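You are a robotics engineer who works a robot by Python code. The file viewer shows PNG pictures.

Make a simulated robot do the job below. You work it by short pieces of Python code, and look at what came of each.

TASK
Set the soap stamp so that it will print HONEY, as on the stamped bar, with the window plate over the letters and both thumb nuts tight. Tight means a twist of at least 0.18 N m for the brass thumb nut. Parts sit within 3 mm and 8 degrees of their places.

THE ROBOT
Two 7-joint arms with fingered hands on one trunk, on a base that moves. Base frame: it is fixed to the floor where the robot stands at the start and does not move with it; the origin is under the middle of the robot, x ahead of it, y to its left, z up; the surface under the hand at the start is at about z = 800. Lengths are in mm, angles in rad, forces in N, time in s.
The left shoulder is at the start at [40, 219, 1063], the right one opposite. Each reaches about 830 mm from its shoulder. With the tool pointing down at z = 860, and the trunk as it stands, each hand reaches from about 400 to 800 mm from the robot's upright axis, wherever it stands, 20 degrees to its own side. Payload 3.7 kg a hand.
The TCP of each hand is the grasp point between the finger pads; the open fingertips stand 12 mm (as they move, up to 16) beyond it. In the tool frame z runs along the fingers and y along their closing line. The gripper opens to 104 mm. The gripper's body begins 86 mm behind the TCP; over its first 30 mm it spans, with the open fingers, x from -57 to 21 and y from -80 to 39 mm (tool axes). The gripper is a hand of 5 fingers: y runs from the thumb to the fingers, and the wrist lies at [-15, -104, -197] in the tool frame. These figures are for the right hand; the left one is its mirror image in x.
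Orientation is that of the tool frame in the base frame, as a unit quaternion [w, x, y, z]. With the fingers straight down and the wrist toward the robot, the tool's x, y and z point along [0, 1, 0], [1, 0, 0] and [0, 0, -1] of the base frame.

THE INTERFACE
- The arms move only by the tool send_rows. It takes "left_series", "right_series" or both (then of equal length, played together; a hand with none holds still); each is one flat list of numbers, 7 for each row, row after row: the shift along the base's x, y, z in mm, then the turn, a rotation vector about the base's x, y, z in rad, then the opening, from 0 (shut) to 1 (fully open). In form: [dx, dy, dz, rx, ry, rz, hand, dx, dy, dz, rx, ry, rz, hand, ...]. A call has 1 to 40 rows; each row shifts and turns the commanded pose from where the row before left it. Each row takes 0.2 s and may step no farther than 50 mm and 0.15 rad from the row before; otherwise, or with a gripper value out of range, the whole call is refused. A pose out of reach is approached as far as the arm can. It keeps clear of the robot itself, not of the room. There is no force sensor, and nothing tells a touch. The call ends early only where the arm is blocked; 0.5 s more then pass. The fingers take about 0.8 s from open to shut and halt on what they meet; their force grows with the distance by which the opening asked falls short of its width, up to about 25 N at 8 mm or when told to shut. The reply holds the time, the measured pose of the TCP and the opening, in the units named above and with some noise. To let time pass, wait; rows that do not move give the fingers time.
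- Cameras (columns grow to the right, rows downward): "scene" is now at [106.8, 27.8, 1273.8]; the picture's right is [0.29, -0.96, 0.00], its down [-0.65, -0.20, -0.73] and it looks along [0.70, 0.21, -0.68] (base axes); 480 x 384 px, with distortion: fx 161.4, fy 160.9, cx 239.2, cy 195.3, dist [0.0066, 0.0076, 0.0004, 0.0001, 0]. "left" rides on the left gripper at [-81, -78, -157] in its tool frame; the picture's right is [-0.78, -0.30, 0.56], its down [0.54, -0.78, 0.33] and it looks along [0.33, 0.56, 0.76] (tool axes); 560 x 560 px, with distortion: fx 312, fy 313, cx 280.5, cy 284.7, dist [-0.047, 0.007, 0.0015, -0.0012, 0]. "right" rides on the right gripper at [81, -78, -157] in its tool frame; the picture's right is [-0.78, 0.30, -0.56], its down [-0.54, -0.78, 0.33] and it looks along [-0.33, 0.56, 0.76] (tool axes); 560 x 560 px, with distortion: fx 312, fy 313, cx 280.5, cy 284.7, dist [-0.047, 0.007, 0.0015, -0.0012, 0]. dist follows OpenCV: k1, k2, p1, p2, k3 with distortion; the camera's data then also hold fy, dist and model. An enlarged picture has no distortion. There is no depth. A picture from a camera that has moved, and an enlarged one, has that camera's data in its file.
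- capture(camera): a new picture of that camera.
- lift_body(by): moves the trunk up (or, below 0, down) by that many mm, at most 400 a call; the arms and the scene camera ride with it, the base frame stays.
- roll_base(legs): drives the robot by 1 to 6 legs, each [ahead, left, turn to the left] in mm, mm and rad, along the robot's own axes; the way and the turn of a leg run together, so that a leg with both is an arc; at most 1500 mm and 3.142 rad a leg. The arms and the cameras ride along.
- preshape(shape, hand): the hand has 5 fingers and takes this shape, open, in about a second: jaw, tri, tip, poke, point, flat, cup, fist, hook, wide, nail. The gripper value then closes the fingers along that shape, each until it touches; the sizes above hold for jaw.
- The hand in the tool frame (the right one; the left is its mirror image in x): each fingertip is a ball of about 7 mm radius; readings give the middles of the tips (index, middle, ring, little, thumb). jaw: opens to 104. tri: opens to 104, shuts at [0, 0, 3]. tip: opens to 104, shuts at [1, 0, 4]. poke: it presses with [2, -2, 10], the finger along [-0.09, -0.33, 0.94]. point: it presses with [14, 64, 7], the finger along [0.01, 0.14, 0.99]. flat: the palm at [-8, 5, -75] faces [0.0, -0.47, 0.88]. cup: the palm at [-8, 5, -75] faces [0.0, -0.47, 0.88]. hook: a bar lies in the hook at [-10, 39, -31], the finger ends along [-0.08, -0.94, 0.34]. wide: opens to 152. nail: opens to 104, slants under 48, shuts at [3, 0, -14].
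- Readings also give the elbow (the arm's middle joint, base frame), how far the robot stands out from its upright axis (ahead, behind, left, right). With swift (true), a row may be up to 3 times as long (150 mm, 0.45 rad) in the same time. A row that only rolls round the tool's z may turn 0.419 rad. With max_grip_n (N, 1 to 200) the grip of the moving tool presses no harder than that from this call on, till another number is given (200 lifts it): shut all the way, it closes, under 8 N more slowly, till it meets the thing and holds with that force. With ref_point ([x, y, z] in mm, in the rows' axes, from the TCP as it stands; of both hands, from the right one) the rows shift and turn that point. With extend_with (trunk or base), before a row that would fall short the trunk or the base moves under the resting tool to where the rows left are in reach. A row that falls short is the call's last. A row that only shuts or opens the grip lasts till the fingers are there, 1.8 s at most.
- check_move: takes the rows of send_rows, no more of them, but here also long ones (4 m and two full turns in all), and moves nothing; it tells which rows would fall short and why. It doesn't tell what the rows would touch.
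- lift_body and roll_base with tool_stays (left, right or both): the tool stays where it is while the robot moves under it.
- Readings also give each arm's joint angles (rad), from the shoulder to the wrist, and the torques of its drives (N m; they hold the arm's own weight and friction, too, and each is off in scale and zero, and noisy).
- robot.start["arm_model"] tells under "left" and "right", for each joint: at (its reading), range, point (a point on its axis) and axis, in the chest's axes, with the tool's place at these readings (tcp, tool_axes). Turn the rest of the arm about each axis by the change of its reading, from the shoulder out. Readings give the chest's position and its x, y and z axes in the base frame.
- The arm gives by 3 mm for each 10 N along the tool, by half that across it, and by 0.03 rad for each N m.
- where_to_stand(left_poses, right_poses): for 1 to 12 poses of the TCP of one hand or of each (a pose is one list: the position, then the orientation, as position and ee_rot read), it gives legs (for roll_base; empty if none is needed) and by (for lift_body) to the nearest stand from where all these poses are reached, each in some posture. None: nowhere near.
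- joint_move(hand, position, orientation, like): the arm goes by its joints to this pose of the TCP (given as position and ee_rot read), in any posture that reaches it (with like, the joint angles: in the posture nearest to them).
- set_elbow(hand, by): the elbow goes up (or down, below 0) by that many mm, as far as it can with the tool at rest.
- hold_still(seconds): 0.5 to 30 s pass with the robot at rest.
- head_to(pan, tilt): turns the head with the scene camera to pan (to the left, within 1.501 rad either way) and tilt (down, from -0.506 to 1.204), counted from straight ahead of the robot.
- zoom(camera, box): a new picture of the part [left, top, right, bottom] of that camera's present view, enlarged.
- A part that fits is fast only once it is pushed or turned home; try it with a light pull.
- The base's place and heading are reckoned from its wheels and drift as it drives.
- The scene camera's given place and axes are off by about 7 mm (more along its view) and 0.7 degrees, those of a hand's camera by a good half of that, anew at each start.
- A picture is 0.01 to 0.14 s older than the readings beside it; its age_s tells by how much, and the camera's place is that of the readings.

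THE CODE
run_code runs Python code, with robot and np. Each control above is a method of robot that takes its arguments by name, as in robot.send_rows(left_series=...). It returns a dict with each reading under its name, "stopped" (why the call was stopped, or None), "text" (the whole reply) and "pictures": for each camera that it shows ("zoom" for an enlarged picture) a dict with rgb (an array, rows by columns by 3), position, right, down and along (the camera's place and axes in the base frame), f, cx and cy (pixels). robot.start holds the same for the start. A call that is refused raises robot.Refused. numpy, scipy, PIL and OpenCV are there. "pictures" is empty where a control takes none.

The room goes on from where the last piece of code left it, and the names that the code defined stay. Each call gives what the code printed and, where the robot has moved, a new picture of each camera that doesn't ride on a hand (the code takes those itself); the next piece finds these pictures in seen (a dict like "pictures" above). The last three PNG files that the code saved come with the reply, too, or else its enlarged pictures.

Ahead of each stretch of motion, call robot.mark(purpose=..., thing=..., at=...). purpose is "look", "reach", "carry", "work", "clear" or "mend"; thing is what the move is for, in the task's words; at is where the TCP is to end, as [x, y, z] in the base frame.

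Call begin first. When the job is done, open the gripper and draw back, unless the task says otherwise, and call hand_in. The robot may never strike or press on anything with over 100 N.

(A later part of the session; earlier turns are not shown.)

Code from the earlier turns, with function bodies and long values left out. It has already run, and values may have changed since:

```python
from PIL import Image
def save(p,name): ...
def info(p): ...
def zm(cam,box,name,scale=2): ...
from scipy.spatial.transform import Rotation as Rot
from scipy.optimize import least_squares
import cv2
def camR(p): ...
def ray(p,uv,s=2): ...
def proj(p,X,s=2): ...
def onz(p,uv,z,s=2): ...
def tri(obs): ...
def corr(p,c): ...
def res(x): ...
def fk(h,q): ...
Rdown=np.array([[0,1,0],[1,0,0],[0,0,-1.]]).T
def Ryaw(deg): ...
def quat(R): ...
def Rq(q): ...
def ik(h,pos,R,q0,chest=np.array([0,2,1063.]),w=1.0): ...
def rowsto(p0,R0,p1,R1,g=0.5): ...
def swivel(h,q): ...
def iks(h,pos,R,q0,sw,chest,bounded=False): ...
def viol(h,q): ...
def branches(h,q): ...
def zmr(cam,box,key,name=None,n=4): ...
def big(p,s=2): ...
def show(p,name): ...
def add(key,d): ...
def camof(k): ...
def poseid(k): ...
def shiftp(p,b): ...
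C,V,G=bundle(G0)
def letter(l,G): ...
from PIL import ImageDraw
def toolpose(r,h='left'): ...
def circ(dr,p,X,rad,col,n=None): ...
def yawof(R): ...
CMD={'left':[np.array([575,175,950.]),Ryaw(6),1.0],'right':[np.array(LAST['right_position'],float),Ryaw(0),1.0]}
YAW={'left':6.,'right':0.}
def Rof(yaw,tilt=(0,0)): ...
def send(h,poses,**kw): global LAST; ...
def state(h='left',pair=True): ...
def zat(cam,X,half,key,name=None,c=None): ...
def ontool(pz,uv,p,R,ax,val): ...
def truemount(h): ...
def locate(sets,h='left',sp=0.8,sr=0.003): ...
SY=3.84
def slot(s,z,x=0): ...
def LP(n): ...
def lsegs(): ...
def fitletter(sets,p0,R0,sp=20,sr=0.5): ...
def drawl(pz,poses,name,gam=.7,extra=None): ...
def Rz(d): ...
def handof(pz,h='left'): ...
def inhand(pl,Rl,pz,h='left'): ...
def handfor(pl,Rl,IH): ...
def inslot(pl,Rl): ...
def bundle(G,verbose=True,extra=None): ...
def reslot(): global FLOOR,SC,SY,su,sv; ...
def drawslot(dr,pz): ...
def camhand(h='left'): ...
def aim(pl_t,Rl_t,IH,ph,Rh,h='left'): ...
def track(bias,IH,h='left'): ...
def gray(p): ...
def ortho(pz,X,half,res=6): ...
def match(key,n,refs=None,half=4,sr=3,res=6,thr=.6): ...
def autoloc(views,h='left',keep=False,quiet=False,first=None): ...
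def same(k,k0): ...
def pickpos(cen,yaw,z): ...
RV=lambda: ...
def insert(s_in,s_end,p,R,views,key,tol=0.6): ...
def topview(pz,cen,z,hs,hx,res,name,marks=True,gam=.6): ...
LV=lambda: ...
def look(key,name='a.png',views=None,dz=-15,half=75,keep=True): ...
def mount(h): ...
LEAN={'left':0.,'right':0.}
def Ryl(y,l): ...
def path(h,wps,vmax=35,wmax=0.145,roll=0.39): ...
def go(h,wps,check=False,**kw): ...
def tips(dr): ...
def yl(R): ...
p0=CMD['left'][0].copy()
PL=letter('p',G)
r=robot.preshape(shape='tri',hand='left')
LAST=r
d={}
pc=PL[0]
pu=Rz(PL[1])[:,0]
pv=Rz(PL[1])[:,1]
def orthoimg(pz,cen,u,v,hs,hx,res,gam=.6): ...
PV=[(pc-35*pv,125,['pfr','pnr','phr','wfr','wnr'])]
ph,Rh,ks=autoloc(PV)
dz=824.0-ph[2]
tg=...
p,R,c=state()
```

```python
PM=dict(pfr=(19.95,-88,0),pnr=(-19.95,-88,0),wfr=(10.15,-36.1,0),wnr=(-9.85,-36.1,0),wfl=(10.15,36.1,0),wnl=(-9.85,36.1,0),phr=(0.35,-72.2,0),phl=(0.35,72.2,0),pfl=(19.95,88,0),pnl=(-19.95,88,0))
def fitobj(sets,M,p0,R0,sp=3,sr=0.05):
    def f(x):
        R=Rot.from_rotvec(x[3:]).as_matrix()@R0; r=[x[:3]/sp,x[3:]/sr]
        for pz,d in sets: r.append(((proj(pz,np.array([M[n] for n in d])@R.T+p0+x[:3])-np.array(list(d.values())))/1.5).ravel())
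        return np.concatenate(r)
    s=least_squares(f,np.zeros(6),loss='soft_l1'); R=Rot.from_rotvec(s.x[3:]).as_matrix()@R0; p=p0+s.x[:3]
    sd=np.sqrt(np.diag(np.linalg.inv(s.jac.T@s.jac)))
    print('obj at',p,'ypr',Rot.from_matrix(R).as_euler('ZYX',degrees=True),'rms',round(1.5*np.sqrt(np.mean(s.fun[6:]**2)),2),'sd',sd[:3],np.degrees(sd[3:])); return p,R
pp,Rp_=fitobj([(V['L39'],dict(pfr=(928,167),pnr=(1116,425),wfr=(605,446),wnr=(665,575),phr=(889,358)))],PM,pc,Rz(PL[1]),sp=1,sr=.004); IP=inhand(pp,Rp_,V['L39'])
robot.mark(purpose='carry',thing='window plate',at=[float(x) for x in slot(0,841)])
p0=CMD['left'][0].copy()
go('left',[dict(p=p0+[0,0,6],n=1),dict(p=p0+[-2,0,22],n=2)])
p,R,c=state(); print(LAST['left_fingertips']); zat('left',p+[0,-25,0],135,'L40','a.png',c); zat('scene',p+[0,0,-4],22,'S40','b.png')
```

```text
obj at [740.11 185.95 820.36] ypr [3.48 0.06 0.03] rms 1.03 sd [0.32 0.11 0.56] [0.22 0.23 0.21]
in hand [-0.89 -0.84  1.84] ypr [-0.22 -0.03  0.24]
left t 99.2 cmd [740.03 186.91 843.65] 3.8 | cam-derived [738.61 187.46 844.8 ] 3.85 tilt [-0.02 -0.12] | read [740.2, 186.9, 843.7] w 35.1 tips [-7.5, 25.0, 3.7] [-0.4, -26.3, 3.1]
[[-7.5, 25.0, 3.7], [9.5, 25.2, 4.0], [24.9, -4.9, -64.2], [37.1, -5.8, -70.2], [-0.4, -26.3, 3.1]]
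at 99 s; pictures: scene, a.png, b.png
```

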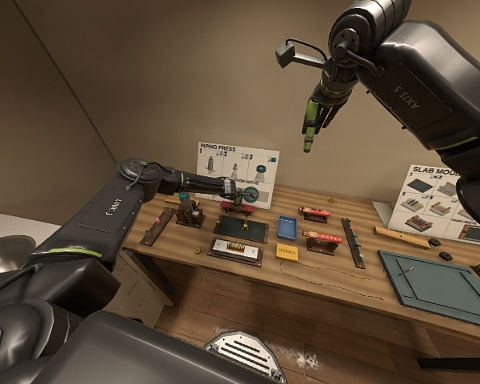

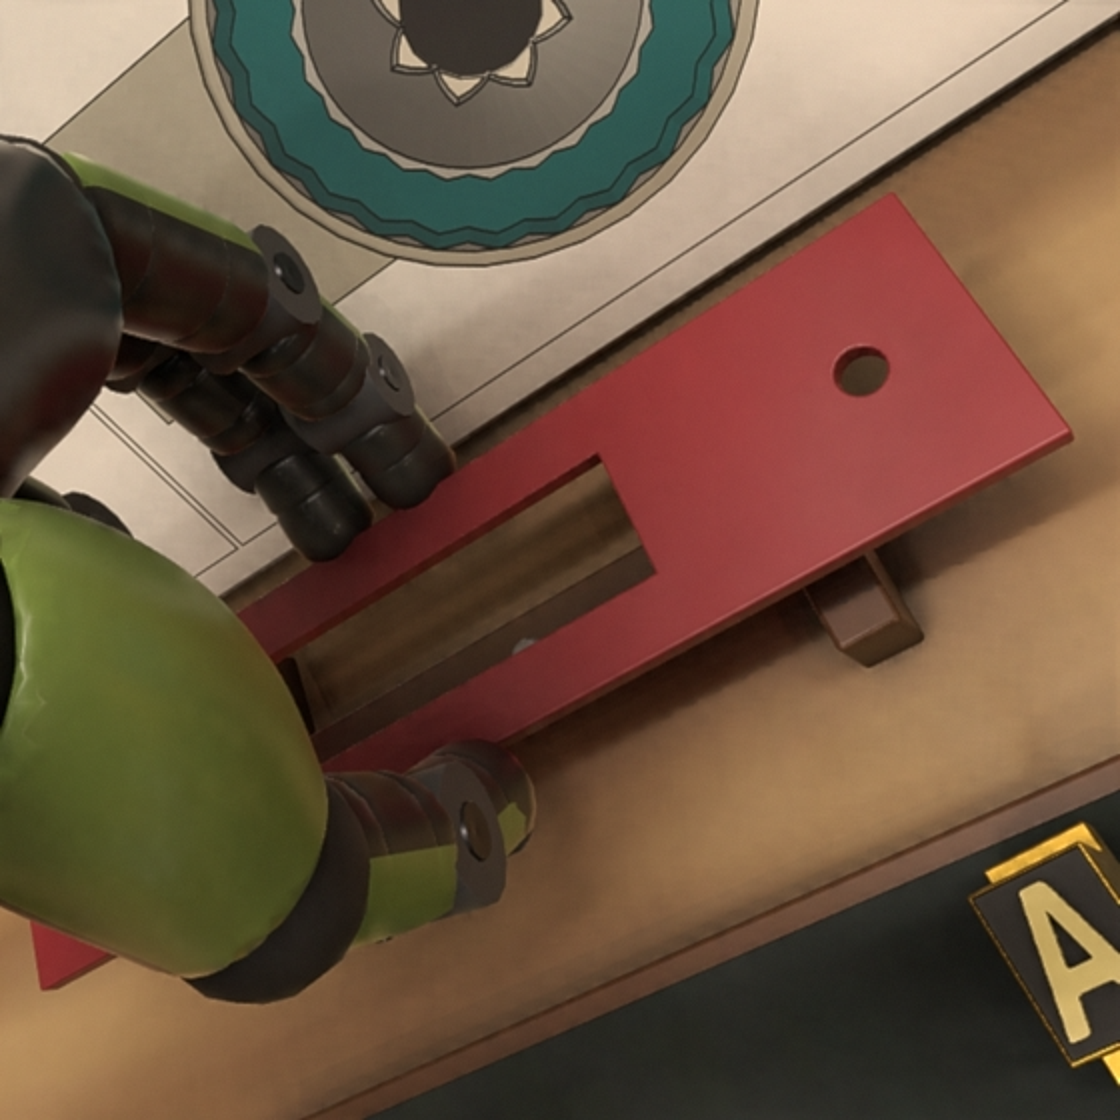

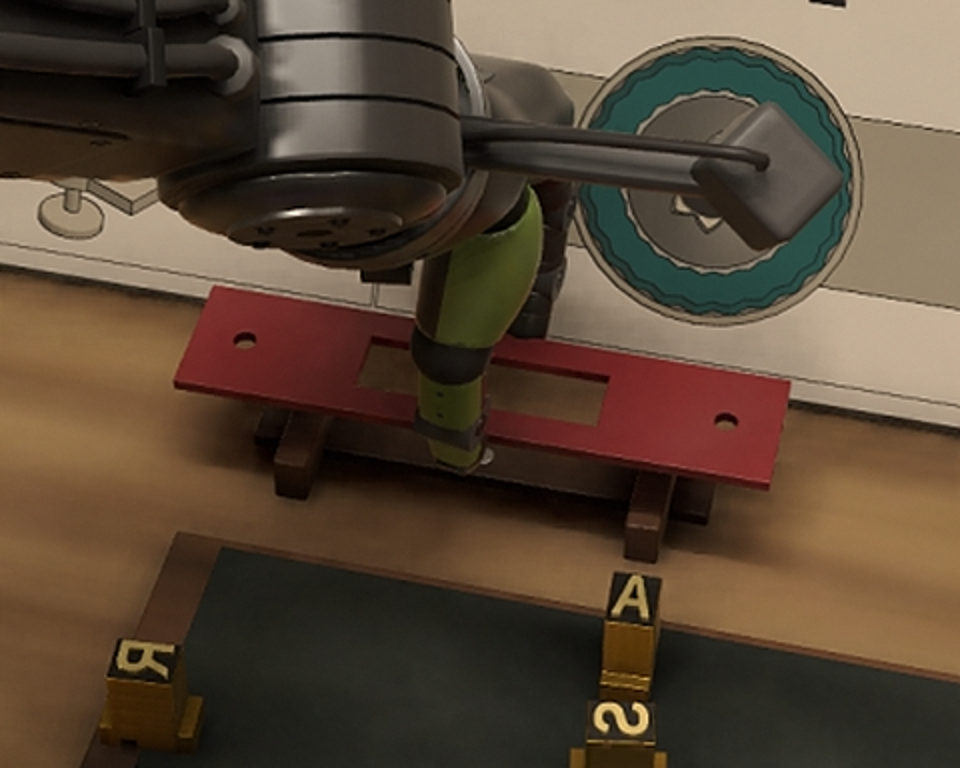

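```python
ph,Rh=handof(V['L40'])
pp,Rp_=fitobj([(V['L40'],dict(pfr=(892,191),pnr=(1072,433),wfr=(598,453),wnr=(655,572),phr=(861,370),pnl=(40,985)))],PM,ph+Rh@IP[0],Rh@IP[1],sp=1,sr=.02); IP=inhand(pp,Rp_,V['L40'])
pt,Rt=handfor(slot(0,863.5),Rz(SY),IP); print(pt,yl(Rt)); pt=pt+[.3,-.5,-.8]
p0=CMD['left'][0].copy()
go('left',[dict(p=p0+[-5,-1,14],n=1),dict(p=p0+[-18,-5,28],n=1),dict(p=p0+[-42,-11,34],n=1),dict(p=pt+[30,8,13],yaw=yl(Rt)[0],n=5),dict(p=pt+[9,2,12],n=1),dict(p=pt+[1,0,8],n=1),dict(p=pt,n=2),dict(n=1)])
p,R,c=state(); print(LAST['left_fingertips']); zat('left',p+[0,-25,0],135,'L41','a.png',c); zat('left',slot(-8,858),62,'L41b','b.png',c)
```

```text
obj at [738.   186.55 842.99] ypr [ 3.43 -0.57 -0.71] rms 0.91 sd [0.2  0.11 0.35] [0.38 0.89 0.15]
in hand [-0.87 -0.67  1.82] ypr [-0.42 -0.59 -0.6 ]
[520.04 128.34 865.32] (np.float64(4.2486171086731455), np.float64(0.6006084115037249), np.float64(0.5862329711484551))
left t 102.2 cmd [520.34 127.84 864.52] 4.25 | cam-derived [519.25 129.19 864.83] 4.35 tilt [ 0.13 -0.15] | read [518.8, 127.8, 866.2] w 0.0 tips [-8.7, 0.7, 2.6] [0.2, -5.4, 2.3]
[[-8.7, 0.7, 2.6], [8.9, 2.2, 3.3], [24.5, -6.9, -60.8], [36.2, -7.7, -66.4], [0.2, -5.4, 2.3]]
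at 103 s; pictures: scene, a.png, b.png
```

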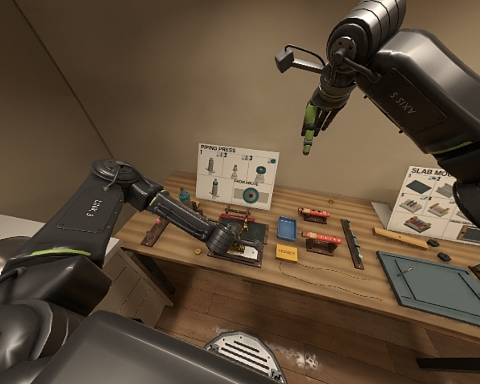

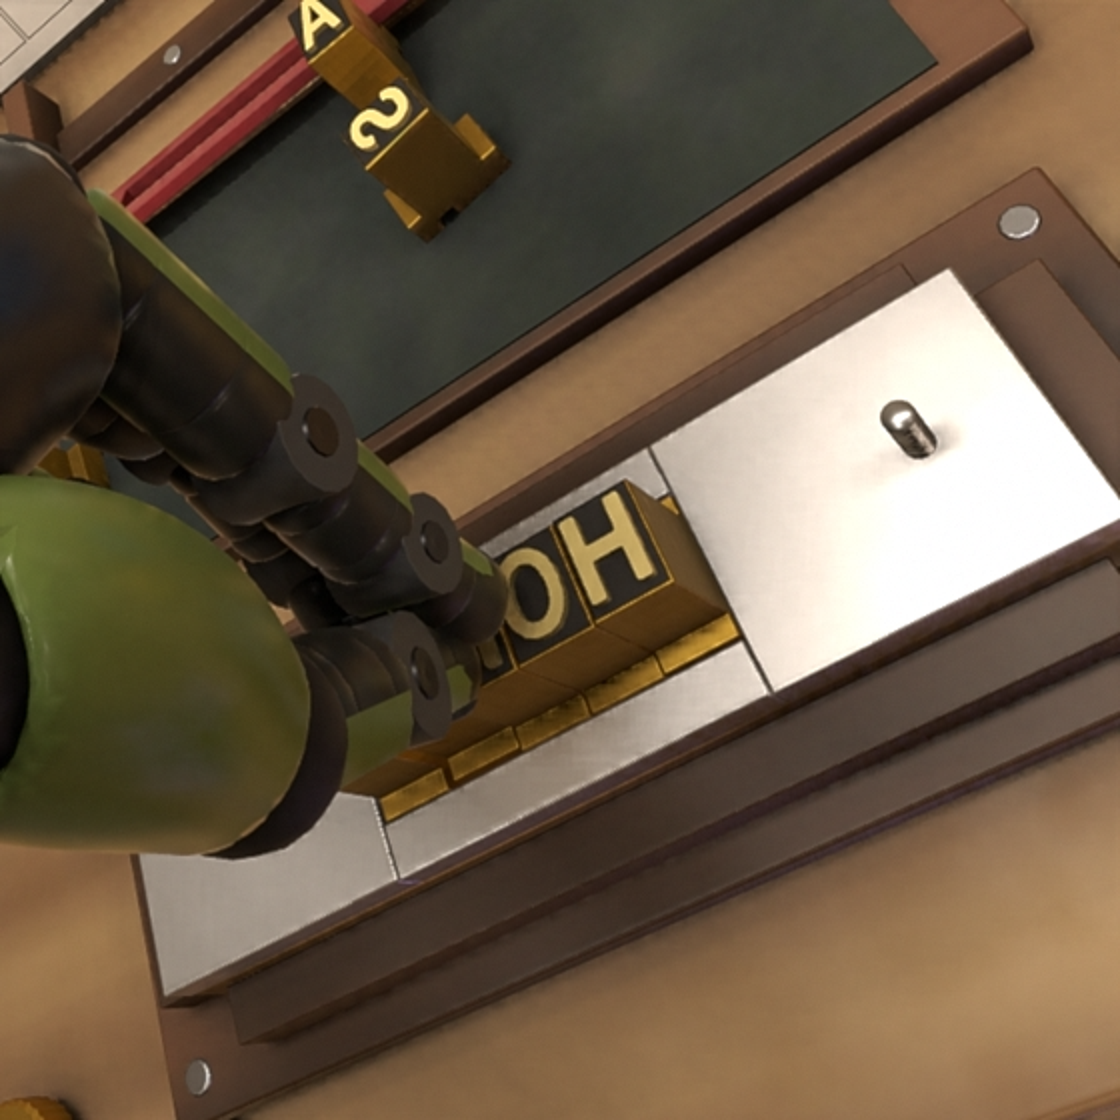

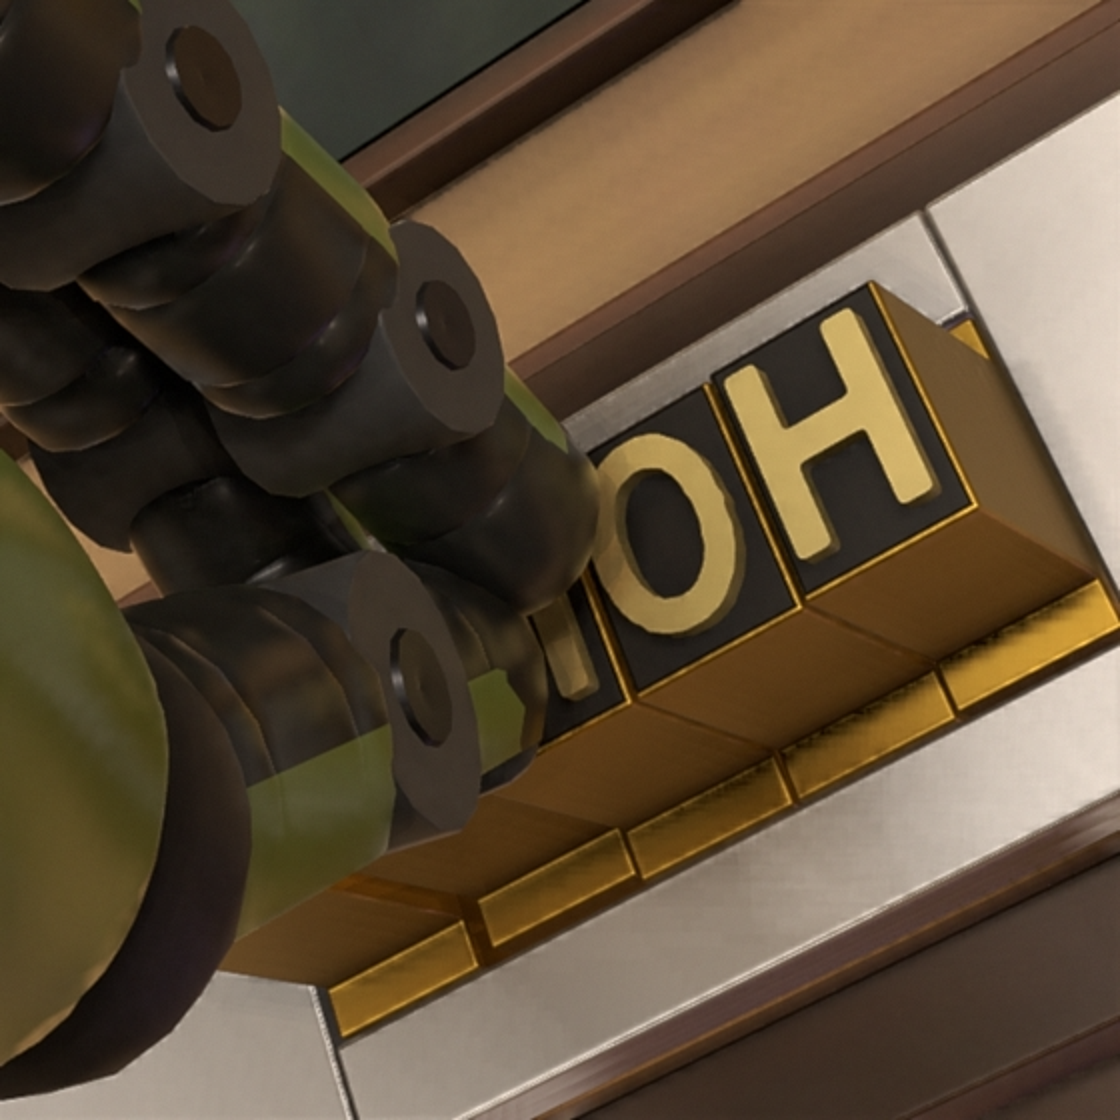

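```python
print(LAST['text'])
zat('scene',[715,180,820],22,'S41','a.png'); zat('left',[715,150,820],90,'L41c','b.png',c)
cr=robot.capture(camera='right')['pictures']['right']; zat('right',[715,150,820],80,'R41','c.png',cr)
```

```text
t: 102.2
left_position: [518.8, 127.8, 866.2]
left_ee_rot: [0.001, 0.68, 0.733, -0.001]
left_gripper_width: 0.0
left_shape: tri
left_fingertips: [[-8.7, 0.7, 2.6], [8.9, 2.2, 3.3], [24.5, -6.9, -60.8], [36.2, -7.7, -66.4], [0.2, -5.4, 2.3]]
left_joint angles: [1.536, 0.63, -2.152, 2.152, 0.504, -1.269, 1.969]
left_joint torques: [13.14, 0.37, 5.29, 0.95, -0.59, -0.18, 0.05]
left_elbow: [404.0, 394.5, 1207.1]
right_position: [657.2, -32.5, 1256.8]
right_ee_rot: [-0.001, 0.707, 0.707, -0.002]
right_gripper_width: 103.9
right_shape: jaw
right_fingertips: [[6.5, 57.9, 2.4], [-10.7, 58.5, 4.1], [-27.4, 58.9, -0.6], [-42.9, 56.6, -19.1], [0.4, -59.1, 2.4]]
right_joint angles: [1.801, 0.239, -1.124, 1.365, -2.047, 1.796, -2.162]
right_joint torques: [15.33, 0.08, 5.23, -0.27, -0.74, -0.31, 0.02]
right_elbow: [443.8, -277.8, 1304.1]
left joints allow a turn about the tool's z of: [1.047, -1.571]
trunk travel left (down, up): [-456.0, 16.0]
robot x, y, heading: [100.9, -1.0, -0.004]
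stands out: [633.0, 295.0, 468.0, 351.0]
chest position: [104.2, 0.7, 1224.2]
chest axes: [[1.0, 0.0008, -0.003], [-0.0008, 1.0, -0.0007], [0.003, 0.0007, 1.0]]
head pan, tilt: [0.291, 0.745]
at 104 s; pictures: a.png, b.png, c.png
```

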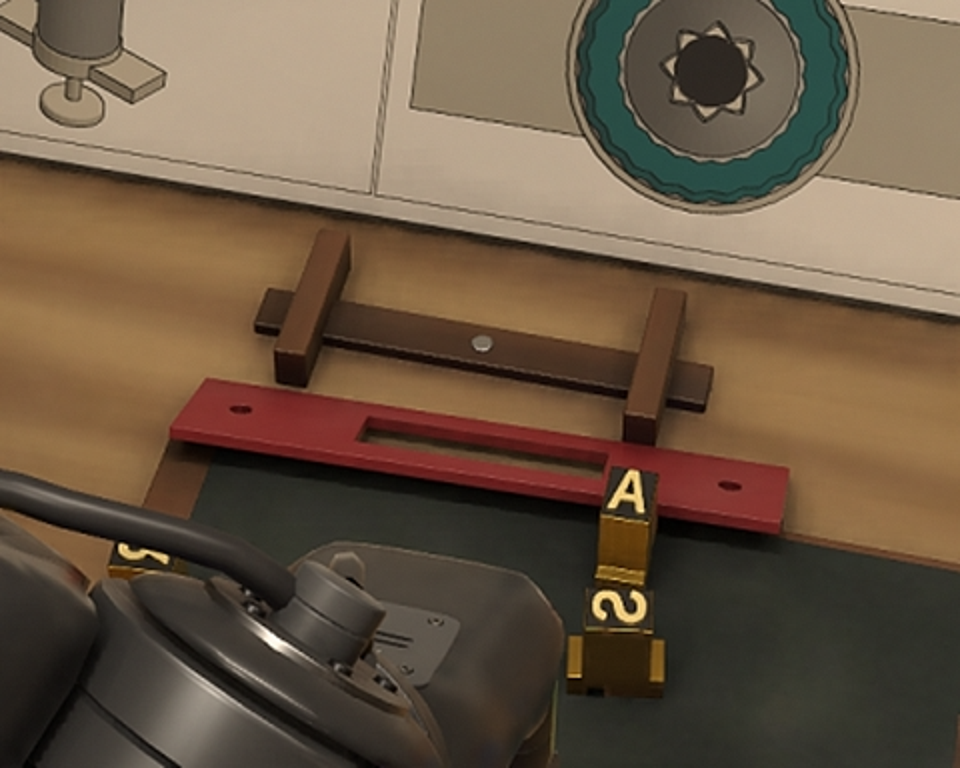

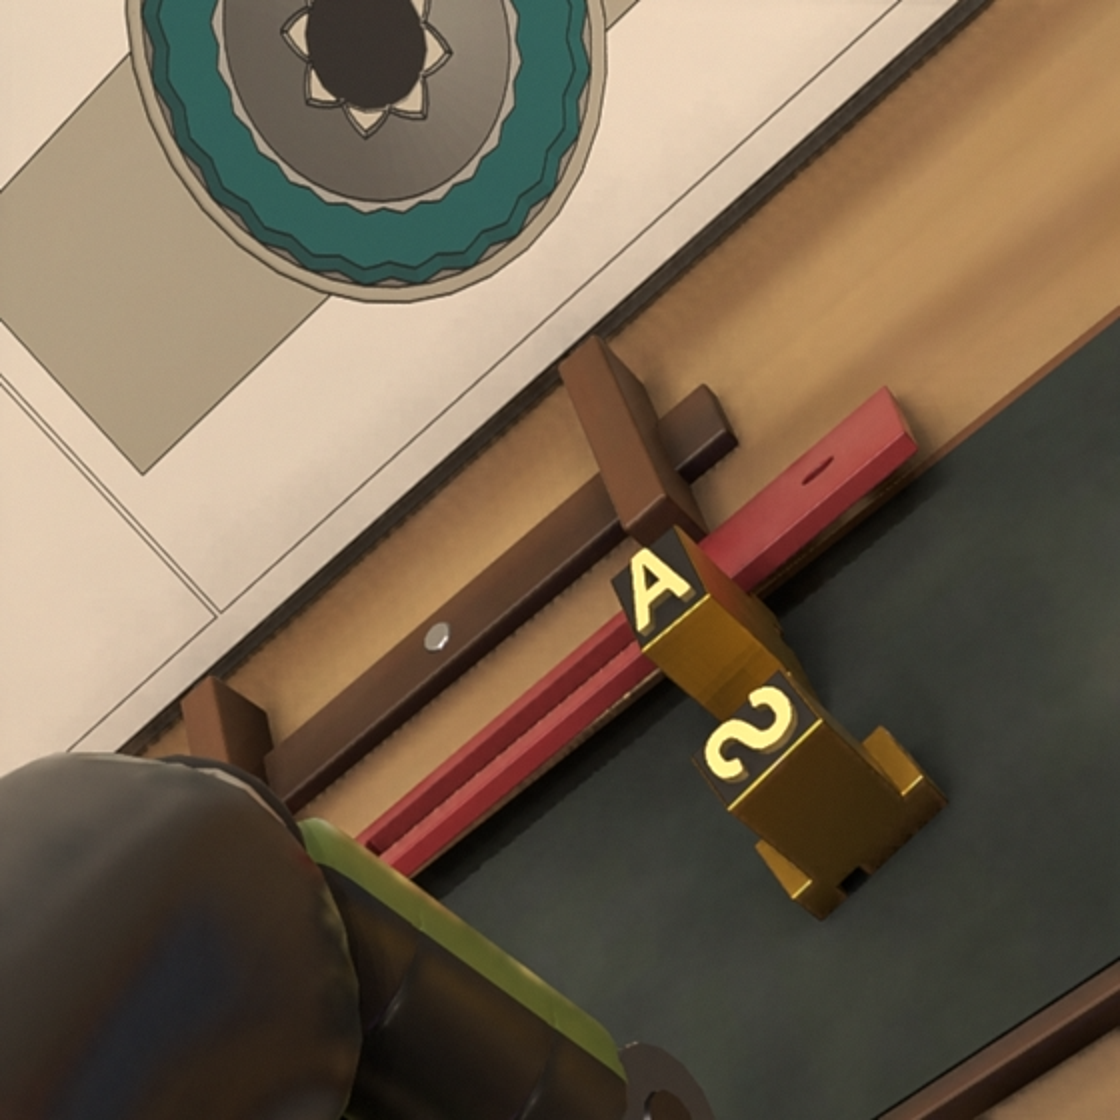

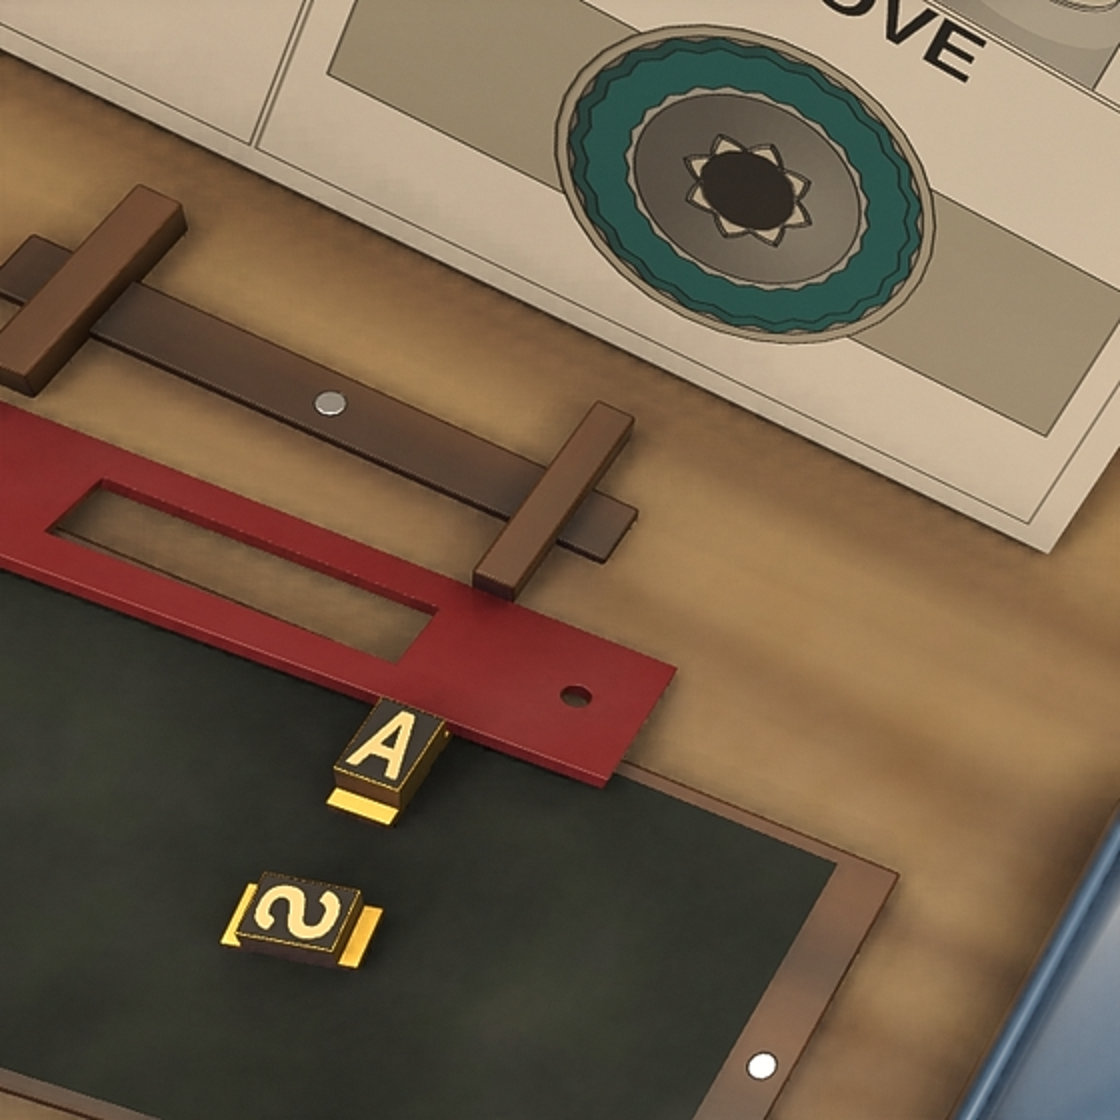

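```python
ph,Rh,ks=autoloc(RV()); same('L41c',ks[0])
# right camera: register on the mat
pr_,Rr_=locate([('R41',dict(mfr=(836,863),riv=(762,1066)))],'right',sp=1.5)
R0=Rz(3.7)@Rot.from_euler('y',22,degrees=True).as_matrix()
ppf,Rpf=fitobj([(V['L41c'],dict(pfr=(887,385),pnr=(911,433),phr=(818,469))),(V['R41'],dict(pfr=(678,668),pnr=(607,781),phr=(576,696),wfr=(439,609),wnr=(397,662),wfl=(102,479),wnl=(45,532))),(V['S41'],dict(pfl=(207,378),pnl=(171,429),pfr=(790,467),pnr=(781,522),phl=(241,409),phr=(730,485),wfl=(366,416)))],PM,np.array([700,185,813.]),R0,sp=20,sr=.3)
for n in PM: print(n,ppf+Rpf@PM[n])
RS=[onz(V['R41'],uv,817.8) for uv in [(598,401),(634,418),(511,586),(474,572),(136,184),(181,205),(29,377)]]; print('rests',np.array(RS))
print('strip',[onz(V['R41'],uv,806) for uv in [(92,330),(507,515),(141,283)]])
print('A',[onz(V['R41'],uv,840.8) for uv in [(384,698),(444,720),(399,789),(335,766)]],'board',onz(V['R41'],(899,873),809.5),onz(V['R41'],(625,762),809.5))
```

```text
matched [['efr', 'enr', 'hfr', 'hnr', 'rfr', 'rnr']]
located [519.46 128.68 866.33] 4.22 tilt [ 0.14 -0.15] corr [-0.5  -0.5  -1.37] [0.09 0.04 0.1 ] rms px 0.98
located [ 658.41  -31.04 1255.83] 0.06 tilt [-0.28 -0.07] corr [-0.4   0.36 -0.19] [-0.07 -0.05  0.02] rms px 0.62
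obj at [697.14 173.51 813.99] ypr [ 5.81 27.48 -0.05] rms 1.31 sd [0.2  0.13 0.33] [0.23 0.43 0.16]
pfr [723.69  87.76 804.85]
pnr [688.47  84.18 823.26]
wfr [709.77 138.51 809.34]
wnr [692.11 136.72 818.57]
wfl [702.43 210.34 809.28]
wnl [684.78 208.54 818.51]
phr [704.78 101.72 813.88]
phl [690.12 245.37 813.78]
pfl [705.81 262.85 804.72]
pnl [670.6  259.27 823.14]
rests [[770.3  140.25 817.8 ]
 [770.89 131.22 817.8 ]
 [719.97 128.46 817.8 ]
 [718.99 136.79 817.8 ]
 [763.09 246.61 817.8 ]
 [763.77 236.97 817.8 ]
 [713.15 232.83 817.8 ]]
strip [array([731.57, 234.47, 806.  ]), array([737.65, 141.07, 806.  ]), array([746.44, 234.48, 806.  ])]
A [array([680.49, 131.06, 840.8 ]), array([681.77, 118.56, 840.8 ]), array([664.8 , 116.84, 840.8 ]), array([663.55, 129.87, 840.8 ])] board [701.68  14.43 809.5 ] [696.72  84.1  809.5 ]
at 104 s; pictures: 326_zoom.png
```

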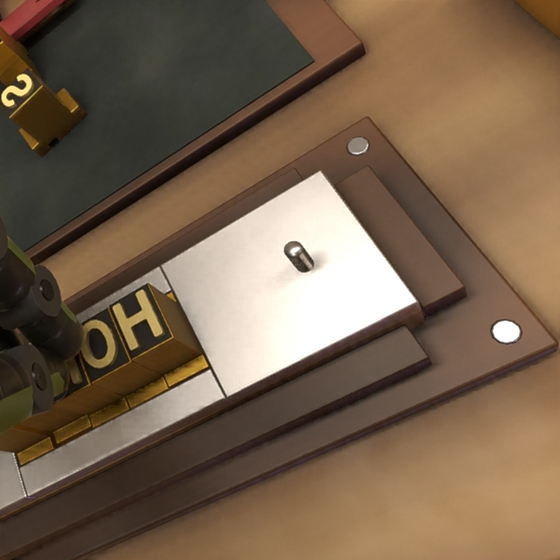

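```python
PIT={'left':0.,'right':0.}
def Rypl(y,pi_,l): return Rz(y)@Rot.from_euler('y',pi_,degrees=True).as_matrix()@Rot.from_euler('x',l,degrees=True).as_matrix()@Rdown
def path(h,wps,vmax=35,wmax=0.145,roll=0.39):
    a0=np.r_[CMD[h][0],YAW[h],PIT[h],LEAN[h],CMD[h][2]]; out=[]
    for w in wps:
        a1=np.r_[np.array(w.get('p',a0[:3]),float),w.get('yaw',a0[3]),w.get('pitch',a0[4]),w.get('lean',a0[5]),w.get('g',a0[6])]
        d=np.linalg.norm(a1[:3]-a0[:3]); wm=roll if (d<1e-6 and not a1[4:6].any() and not a0[4:6].any()) else wmax
        n=w.get('n') or max(1,int(np.ceil(max(d/w.get('v',vmax),np.radians(np.linalg.norm(a1[3:6]-a0[3:6]))/wm)-1e-9)))
        out+=[a0+(a1-a0)*i/n for i in range(1,n+1)]; a0=a1
    return out
def go(h,wps,check=False,**kw):
    pts=path(h,wps); r=None
    for i in range(0,len(pts),40):
        P_=pts[i:i+40]; r=send(h,[(a[:3],Rypl(*a[3:6]),a[6]) for a in P_],check=check,**kw)
        if check: return
        YAW[h],PIT[h],LEAN[h]=P_[-1][3:6]
        if r['stopped']: break
    return r
Rg=Rypl(5.8,28,0); gp=ppf+Rpf@[-14.9,0,-1.2]; tg=gp-3.5*Rg[:,2]+0.3*Rg[:,1]; print(gp,tg)
robot.mark(purpose='mend',thing='fallen window plate',at=[float(x) for x in tg])
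p0=CMD['left'][0].copy()
W=[dict(p=p0+[2,0,14],g=.1,n=1),dict(p=p0+[22,6,22],g=.17,pitch=3,n=1),dict(p=tg-38*Rg[:,2]+[-14,-3,8],yaw=5.8,pitch=25,n=5),dict(p=tg-24*Rg[:,2],pitch=28,n=1),dict(p=tg-15*Rg[:,2],n=1),dict(n=1)]
go('left',W,check=True); go('left',W)
p,R,c=state(); print(LAST['left_fingertips'],LAST['left_joint angles']); zat('left',gp+[10,-25,0],125,'L42','a.png',c)
```

```text
[683.44 172.12 819.8 ] [685.34 172.31 822.75]
every row is in reach
left fingertips at the last pose, as now bent (base frame): [[695.0, 165.0, 832.0], [692.0, 182.0, 832.0], [716.0, 201.0, 896.0], [716.0, 213.0, 901.0], [689.0, 173.0, 836.0]]
left t 106.5 cmd [692.34 173.02 836.  ] 5.8 | cam-derived [692.37 173.69 837.48] 5.37 tilt [-26.92  -2.88] | read [693.6, 173.6, 836.9] w 18.9 tips [-9.3, 16.3, 3.8] [-0.3, -16.0, 3.0]
[[-9.3, 16.3, 3.8], [8.5, 16.5, 4.4], [25.0, -7.1, -54.9], [35.8, -7.9, -61.5], [-0.3, -16.0, 3.0]] [1.408, 0.328, -1.897, 0.836, 1.614, -1.058, 0.646]
at 106 s; pictures: scene, a.png
```

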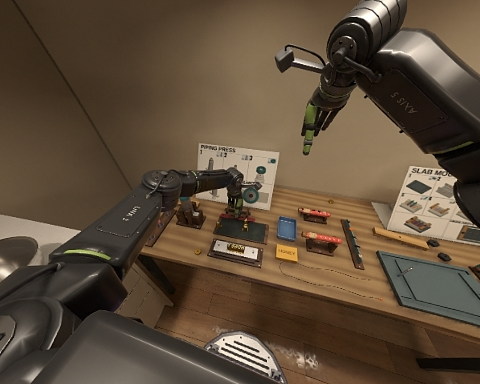

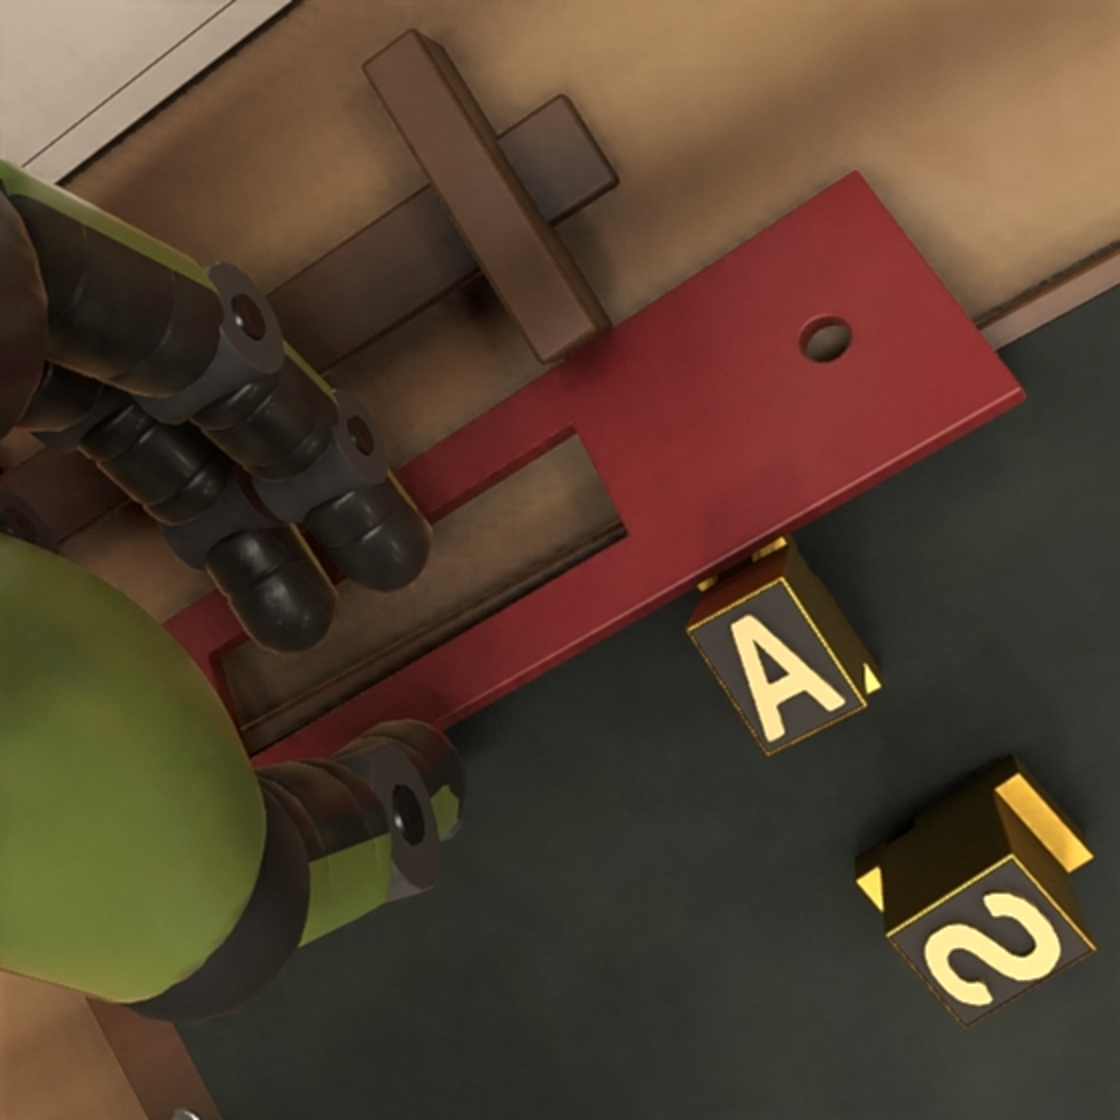

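```python
d=dict(pfr=(857,170),pnr=(1024,390),phr=(826,338),wfr=(575,424),wnr=(627,533),wfl=(208,653))
ph,Rh=locate([('L42',{tuple(ppf+Rpf@PM[n]):uv for n,uv in d.items()})])
err=ph-CMD['left'][0]; print(err,[Rpf.T@(ph+Rh@t-ppf) for t in [[-9.3,16.3,3.8],[-.3,-16,3]]])
cmd=tg-0.7*err+0.4*Rg[:,1]
go('left',[dict(p=cmd-6*Rg[:,2],g=.155,n=1),dict(p=cmd,n=2),dict(n=1)])
p,R,c=state(); print(LAST['left_fingertips']); zat('left',gp+[10,-25,0],135,'L43','a.png',c)
```

```text
located [692.79 174.61 837.12] 5.53 tilt [-26.84  -2.89] corr [-0.65  0.04  0.69] [ 0.   -0.08 -0.15] rms px 1.36
[0.44 1.59 1.12] [array([ 1.8 , -7.86, 14.61]), array([-30.45,   1.28,  15.74])]
left t 107.3 cmd [685.38 171.23 821.78] 5.8 | cam-derived [685.85 172.66 824.19] 5.51 tilt [-26.88  -2.77] | read [687.3, 172.6, 823.8] w 17.3 tips [-9.2, 14.9, 4.1] [-0.3, -16.0, 3.0]
[[-9.2, 14.9, 4.1], [8.7, 14.5, 4.6], [25.0, -7.1, -54.9], [35.8, -7.9, -61.5], [-0.3, -16.0, 3.0]]
at 107 s; pictures: scene, a.png
```

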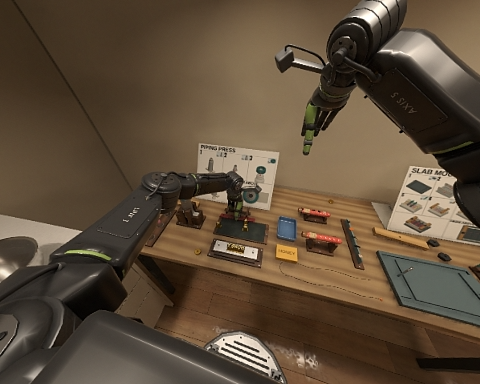

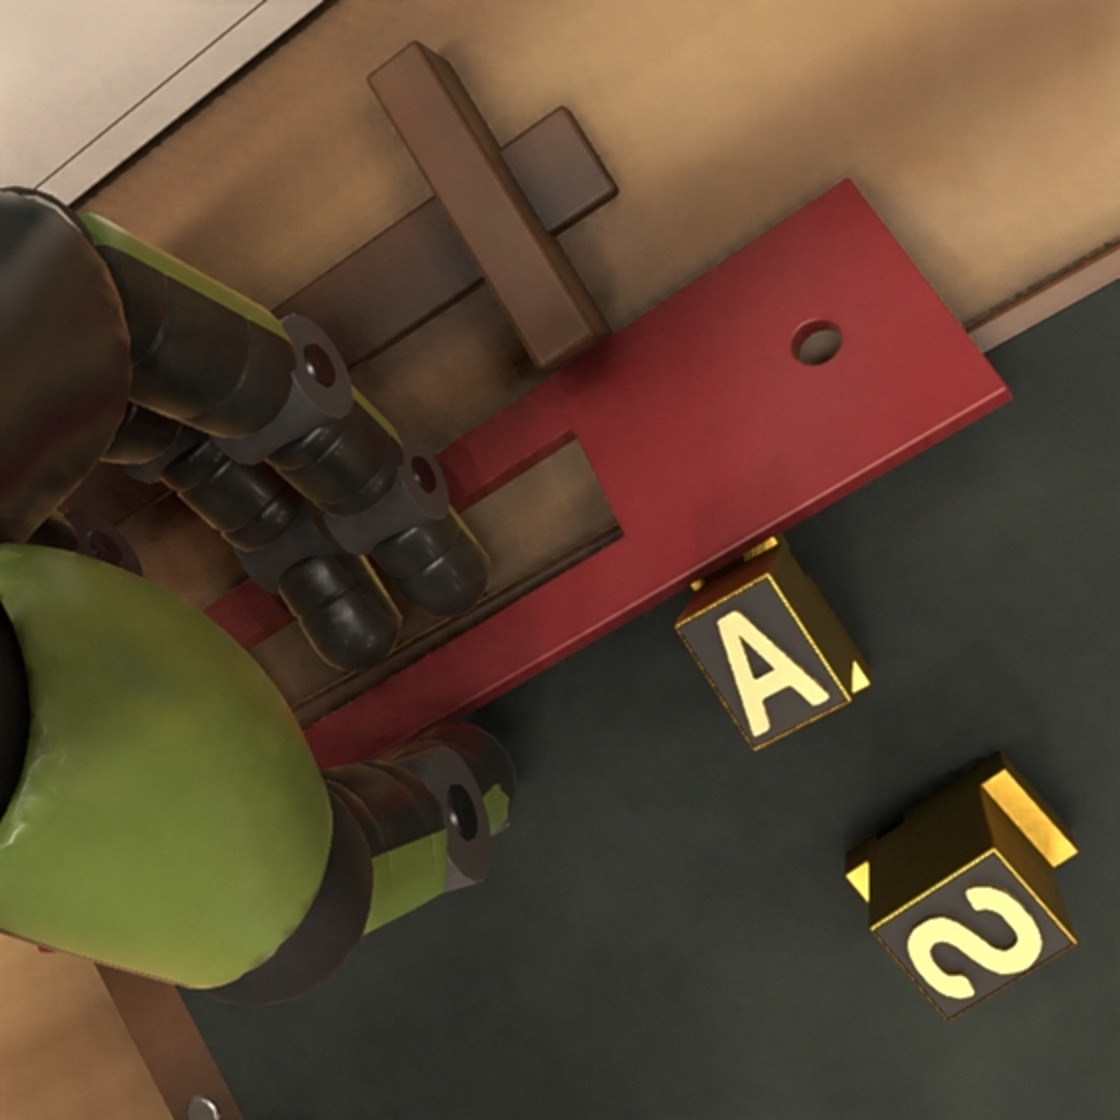

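```python
d=dict(pfr=(849,177),pnr=(1011,391),phr=(817,342),wfr=(575,429),wnr=(624,533))
ph,Rh=locate([('L43',{tuple(ppf+Rpf@PM[n]):uv for n,uv in d.items()})])
tp=[Rpf.T@(ph+Rh@t-ppf) for t in [[-9.2,14.7,4.1],[-.3,-16,3.2]]]; print(tp)
dz=-1.5-(tp[0][2]+tp[1][2])/2; dx=-14.9-(tp[0][0]+tp[1][0])/2; print(dx,dz)
cmd=CMD['left'][0]+Rpf@[dx,0,dz]
go('left',[dict(p=cmd,n=1),dict(g=0,n=1)],max_grip_n=6)
p,R,c=state(); print(LAST['left_fingertips']); zat('left',p+[10,-25,-3],135,'L44','a.png',c)
go('left',[dict(p=cmd+[-.3,0,4],n=1),dict(p=cmd+[-.6,0,12],n=2)])
p,R,c=state(); print(LAST['left_fingertips']); zat('left',p+[10,-25,-3],135,'L45','b.png',c)
```

```text
located [686.38 173.09 824.12] 5.58 tilt [-26.82  -2.75] corr [-0.38 -0.22  0.25] [ 0.02 -0.07 -0.06] rms px 1.6
[array([ 0.41, -8.58, -0.23]), array([-30.24,   0.43,   0.99])]
0.015983419782138242 -1.878971369242434
left t 108.8 cmd [684.53 171.15 820.11] 5.8 | cam-derived [686.19 172.18 824.31] 5.61 tilt [-26.67  -2.84] | read [687.4, 172.6, 823.3] w 10.3 tips [-8.9, 10.7, 4.0] [0.2, -10.2, 1.8]
[[-8.9, 10.7, 4.0], [9.3, 13.7, 4.5], [24.9, -6.6, -59.1], [35.5, -7.9, -65.7], [0.2, -10.2, 1.8]]
left t 110.2 cmd [683.93 171.15 832.11] 5.8 | cam-derived [682.77 173.43 833.44] 5.59 tilt [-26.93  -2.77] | read [683.6, 173.6, 834.7] w 0.2 tips [-9.5, 5.0, 4.7] [0.0, -5.8, 4.1]
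[[-9.5, 5.0, 4.7], [9.2, 7.3, 4.3], [25.1, -6.5, -55.7], [37.2, -7.8, -62.4], [0.0, -5.8, 4.1]]
at 110 s; pictures: scene, a.png, b.png
```

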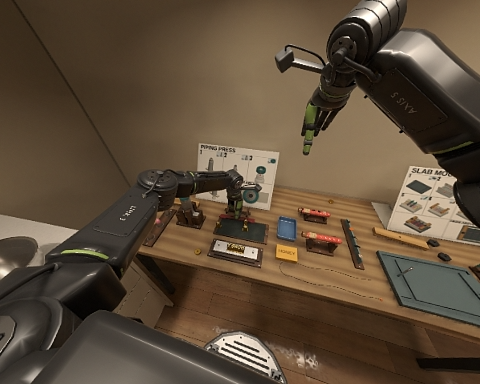

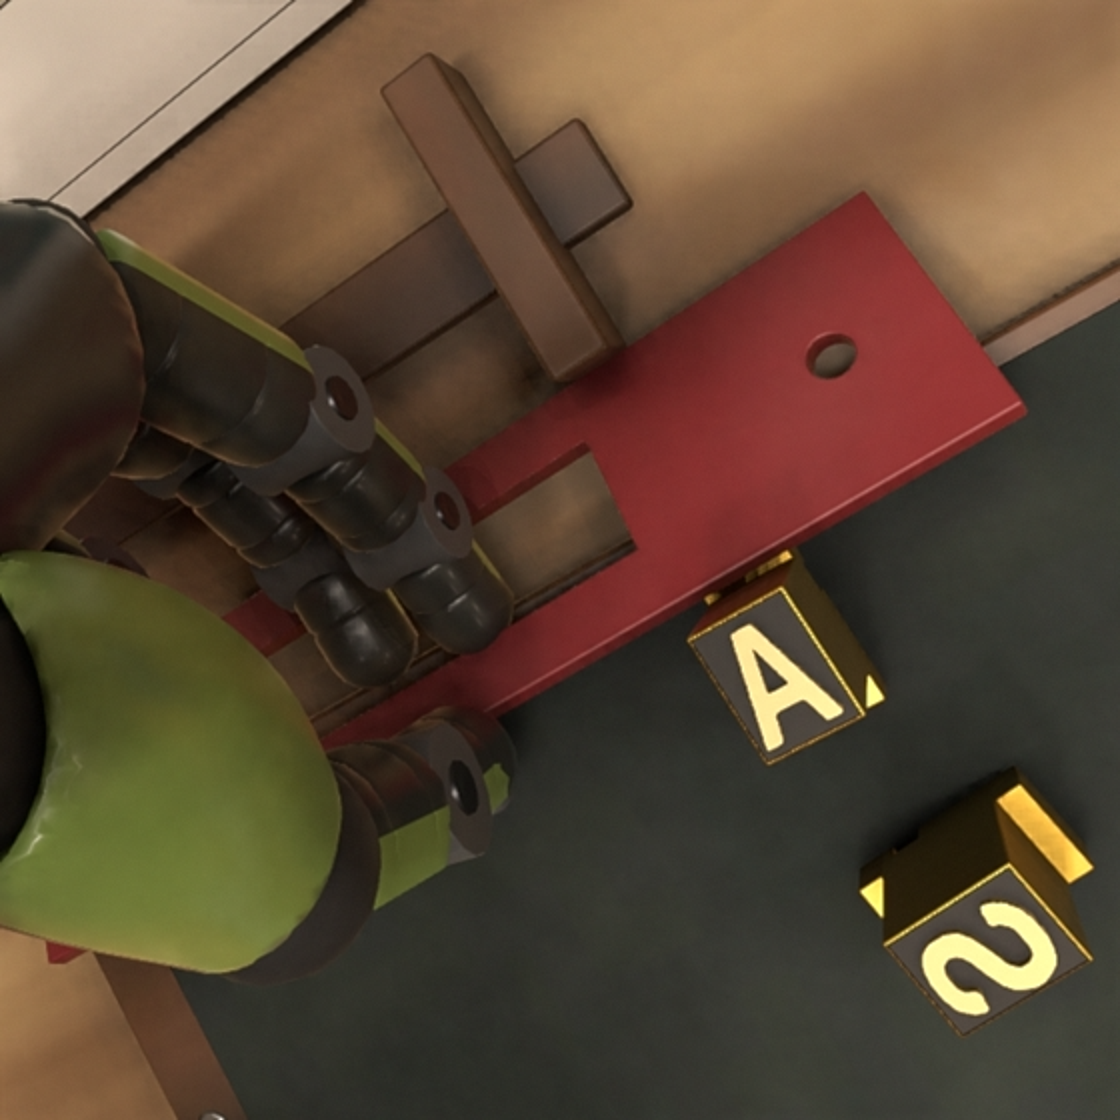

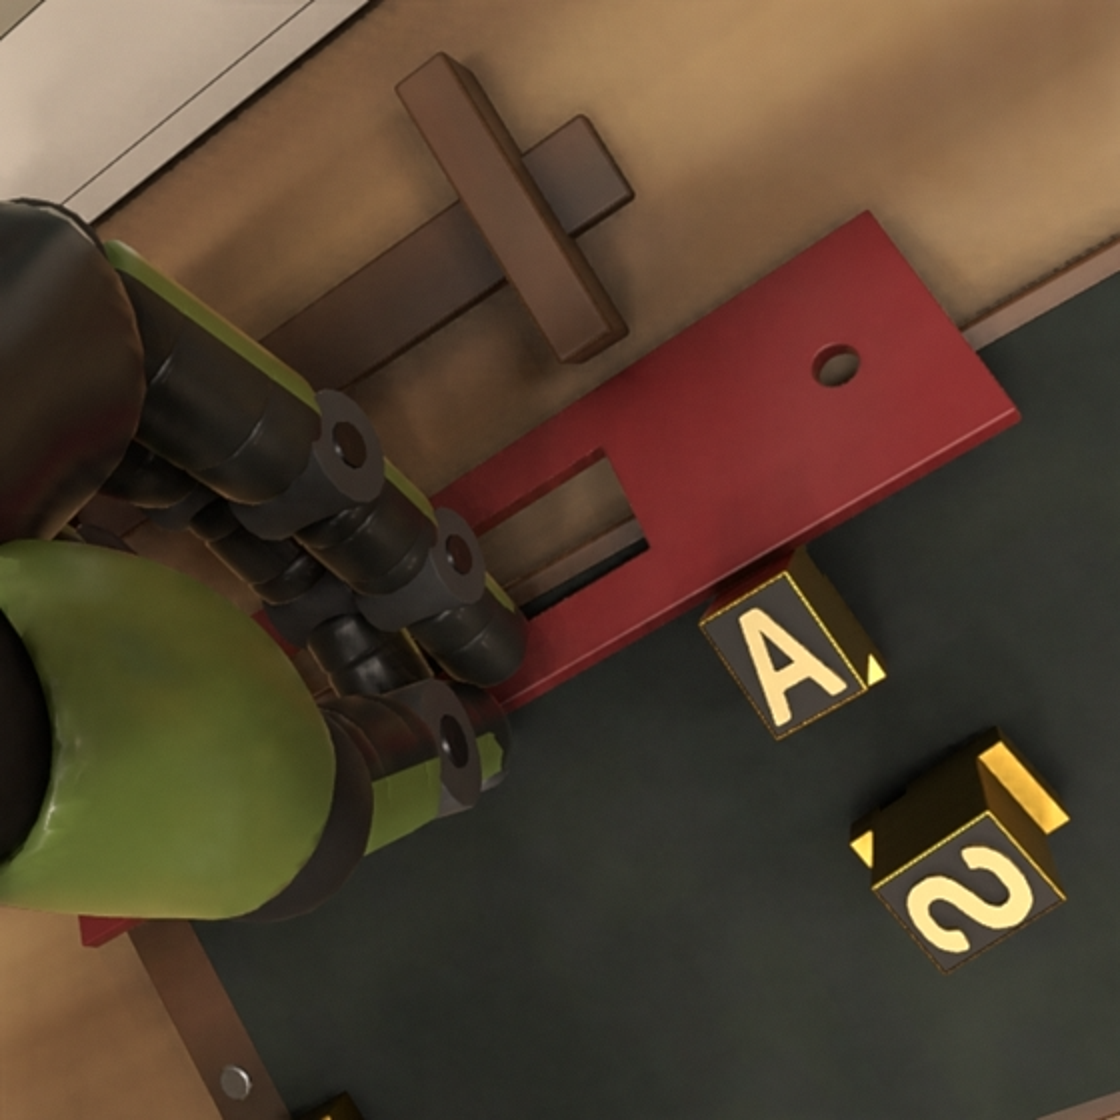

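```python
zat('scene',[700,175,820],22,'S45','a.png'); cr=robot.capture(camera='right')['pictures']['right']; zat('right',[700,150,820],70,'R45','b.png',cr)
pz=zat('left',p+[0,0,-3],55,'L45b',None,c); big(pz).point(lambda v:int(255*(v/255)**.6)).save('c.png')
```

```text
at 110 s; pictures: a.png, b.png, c.png
```

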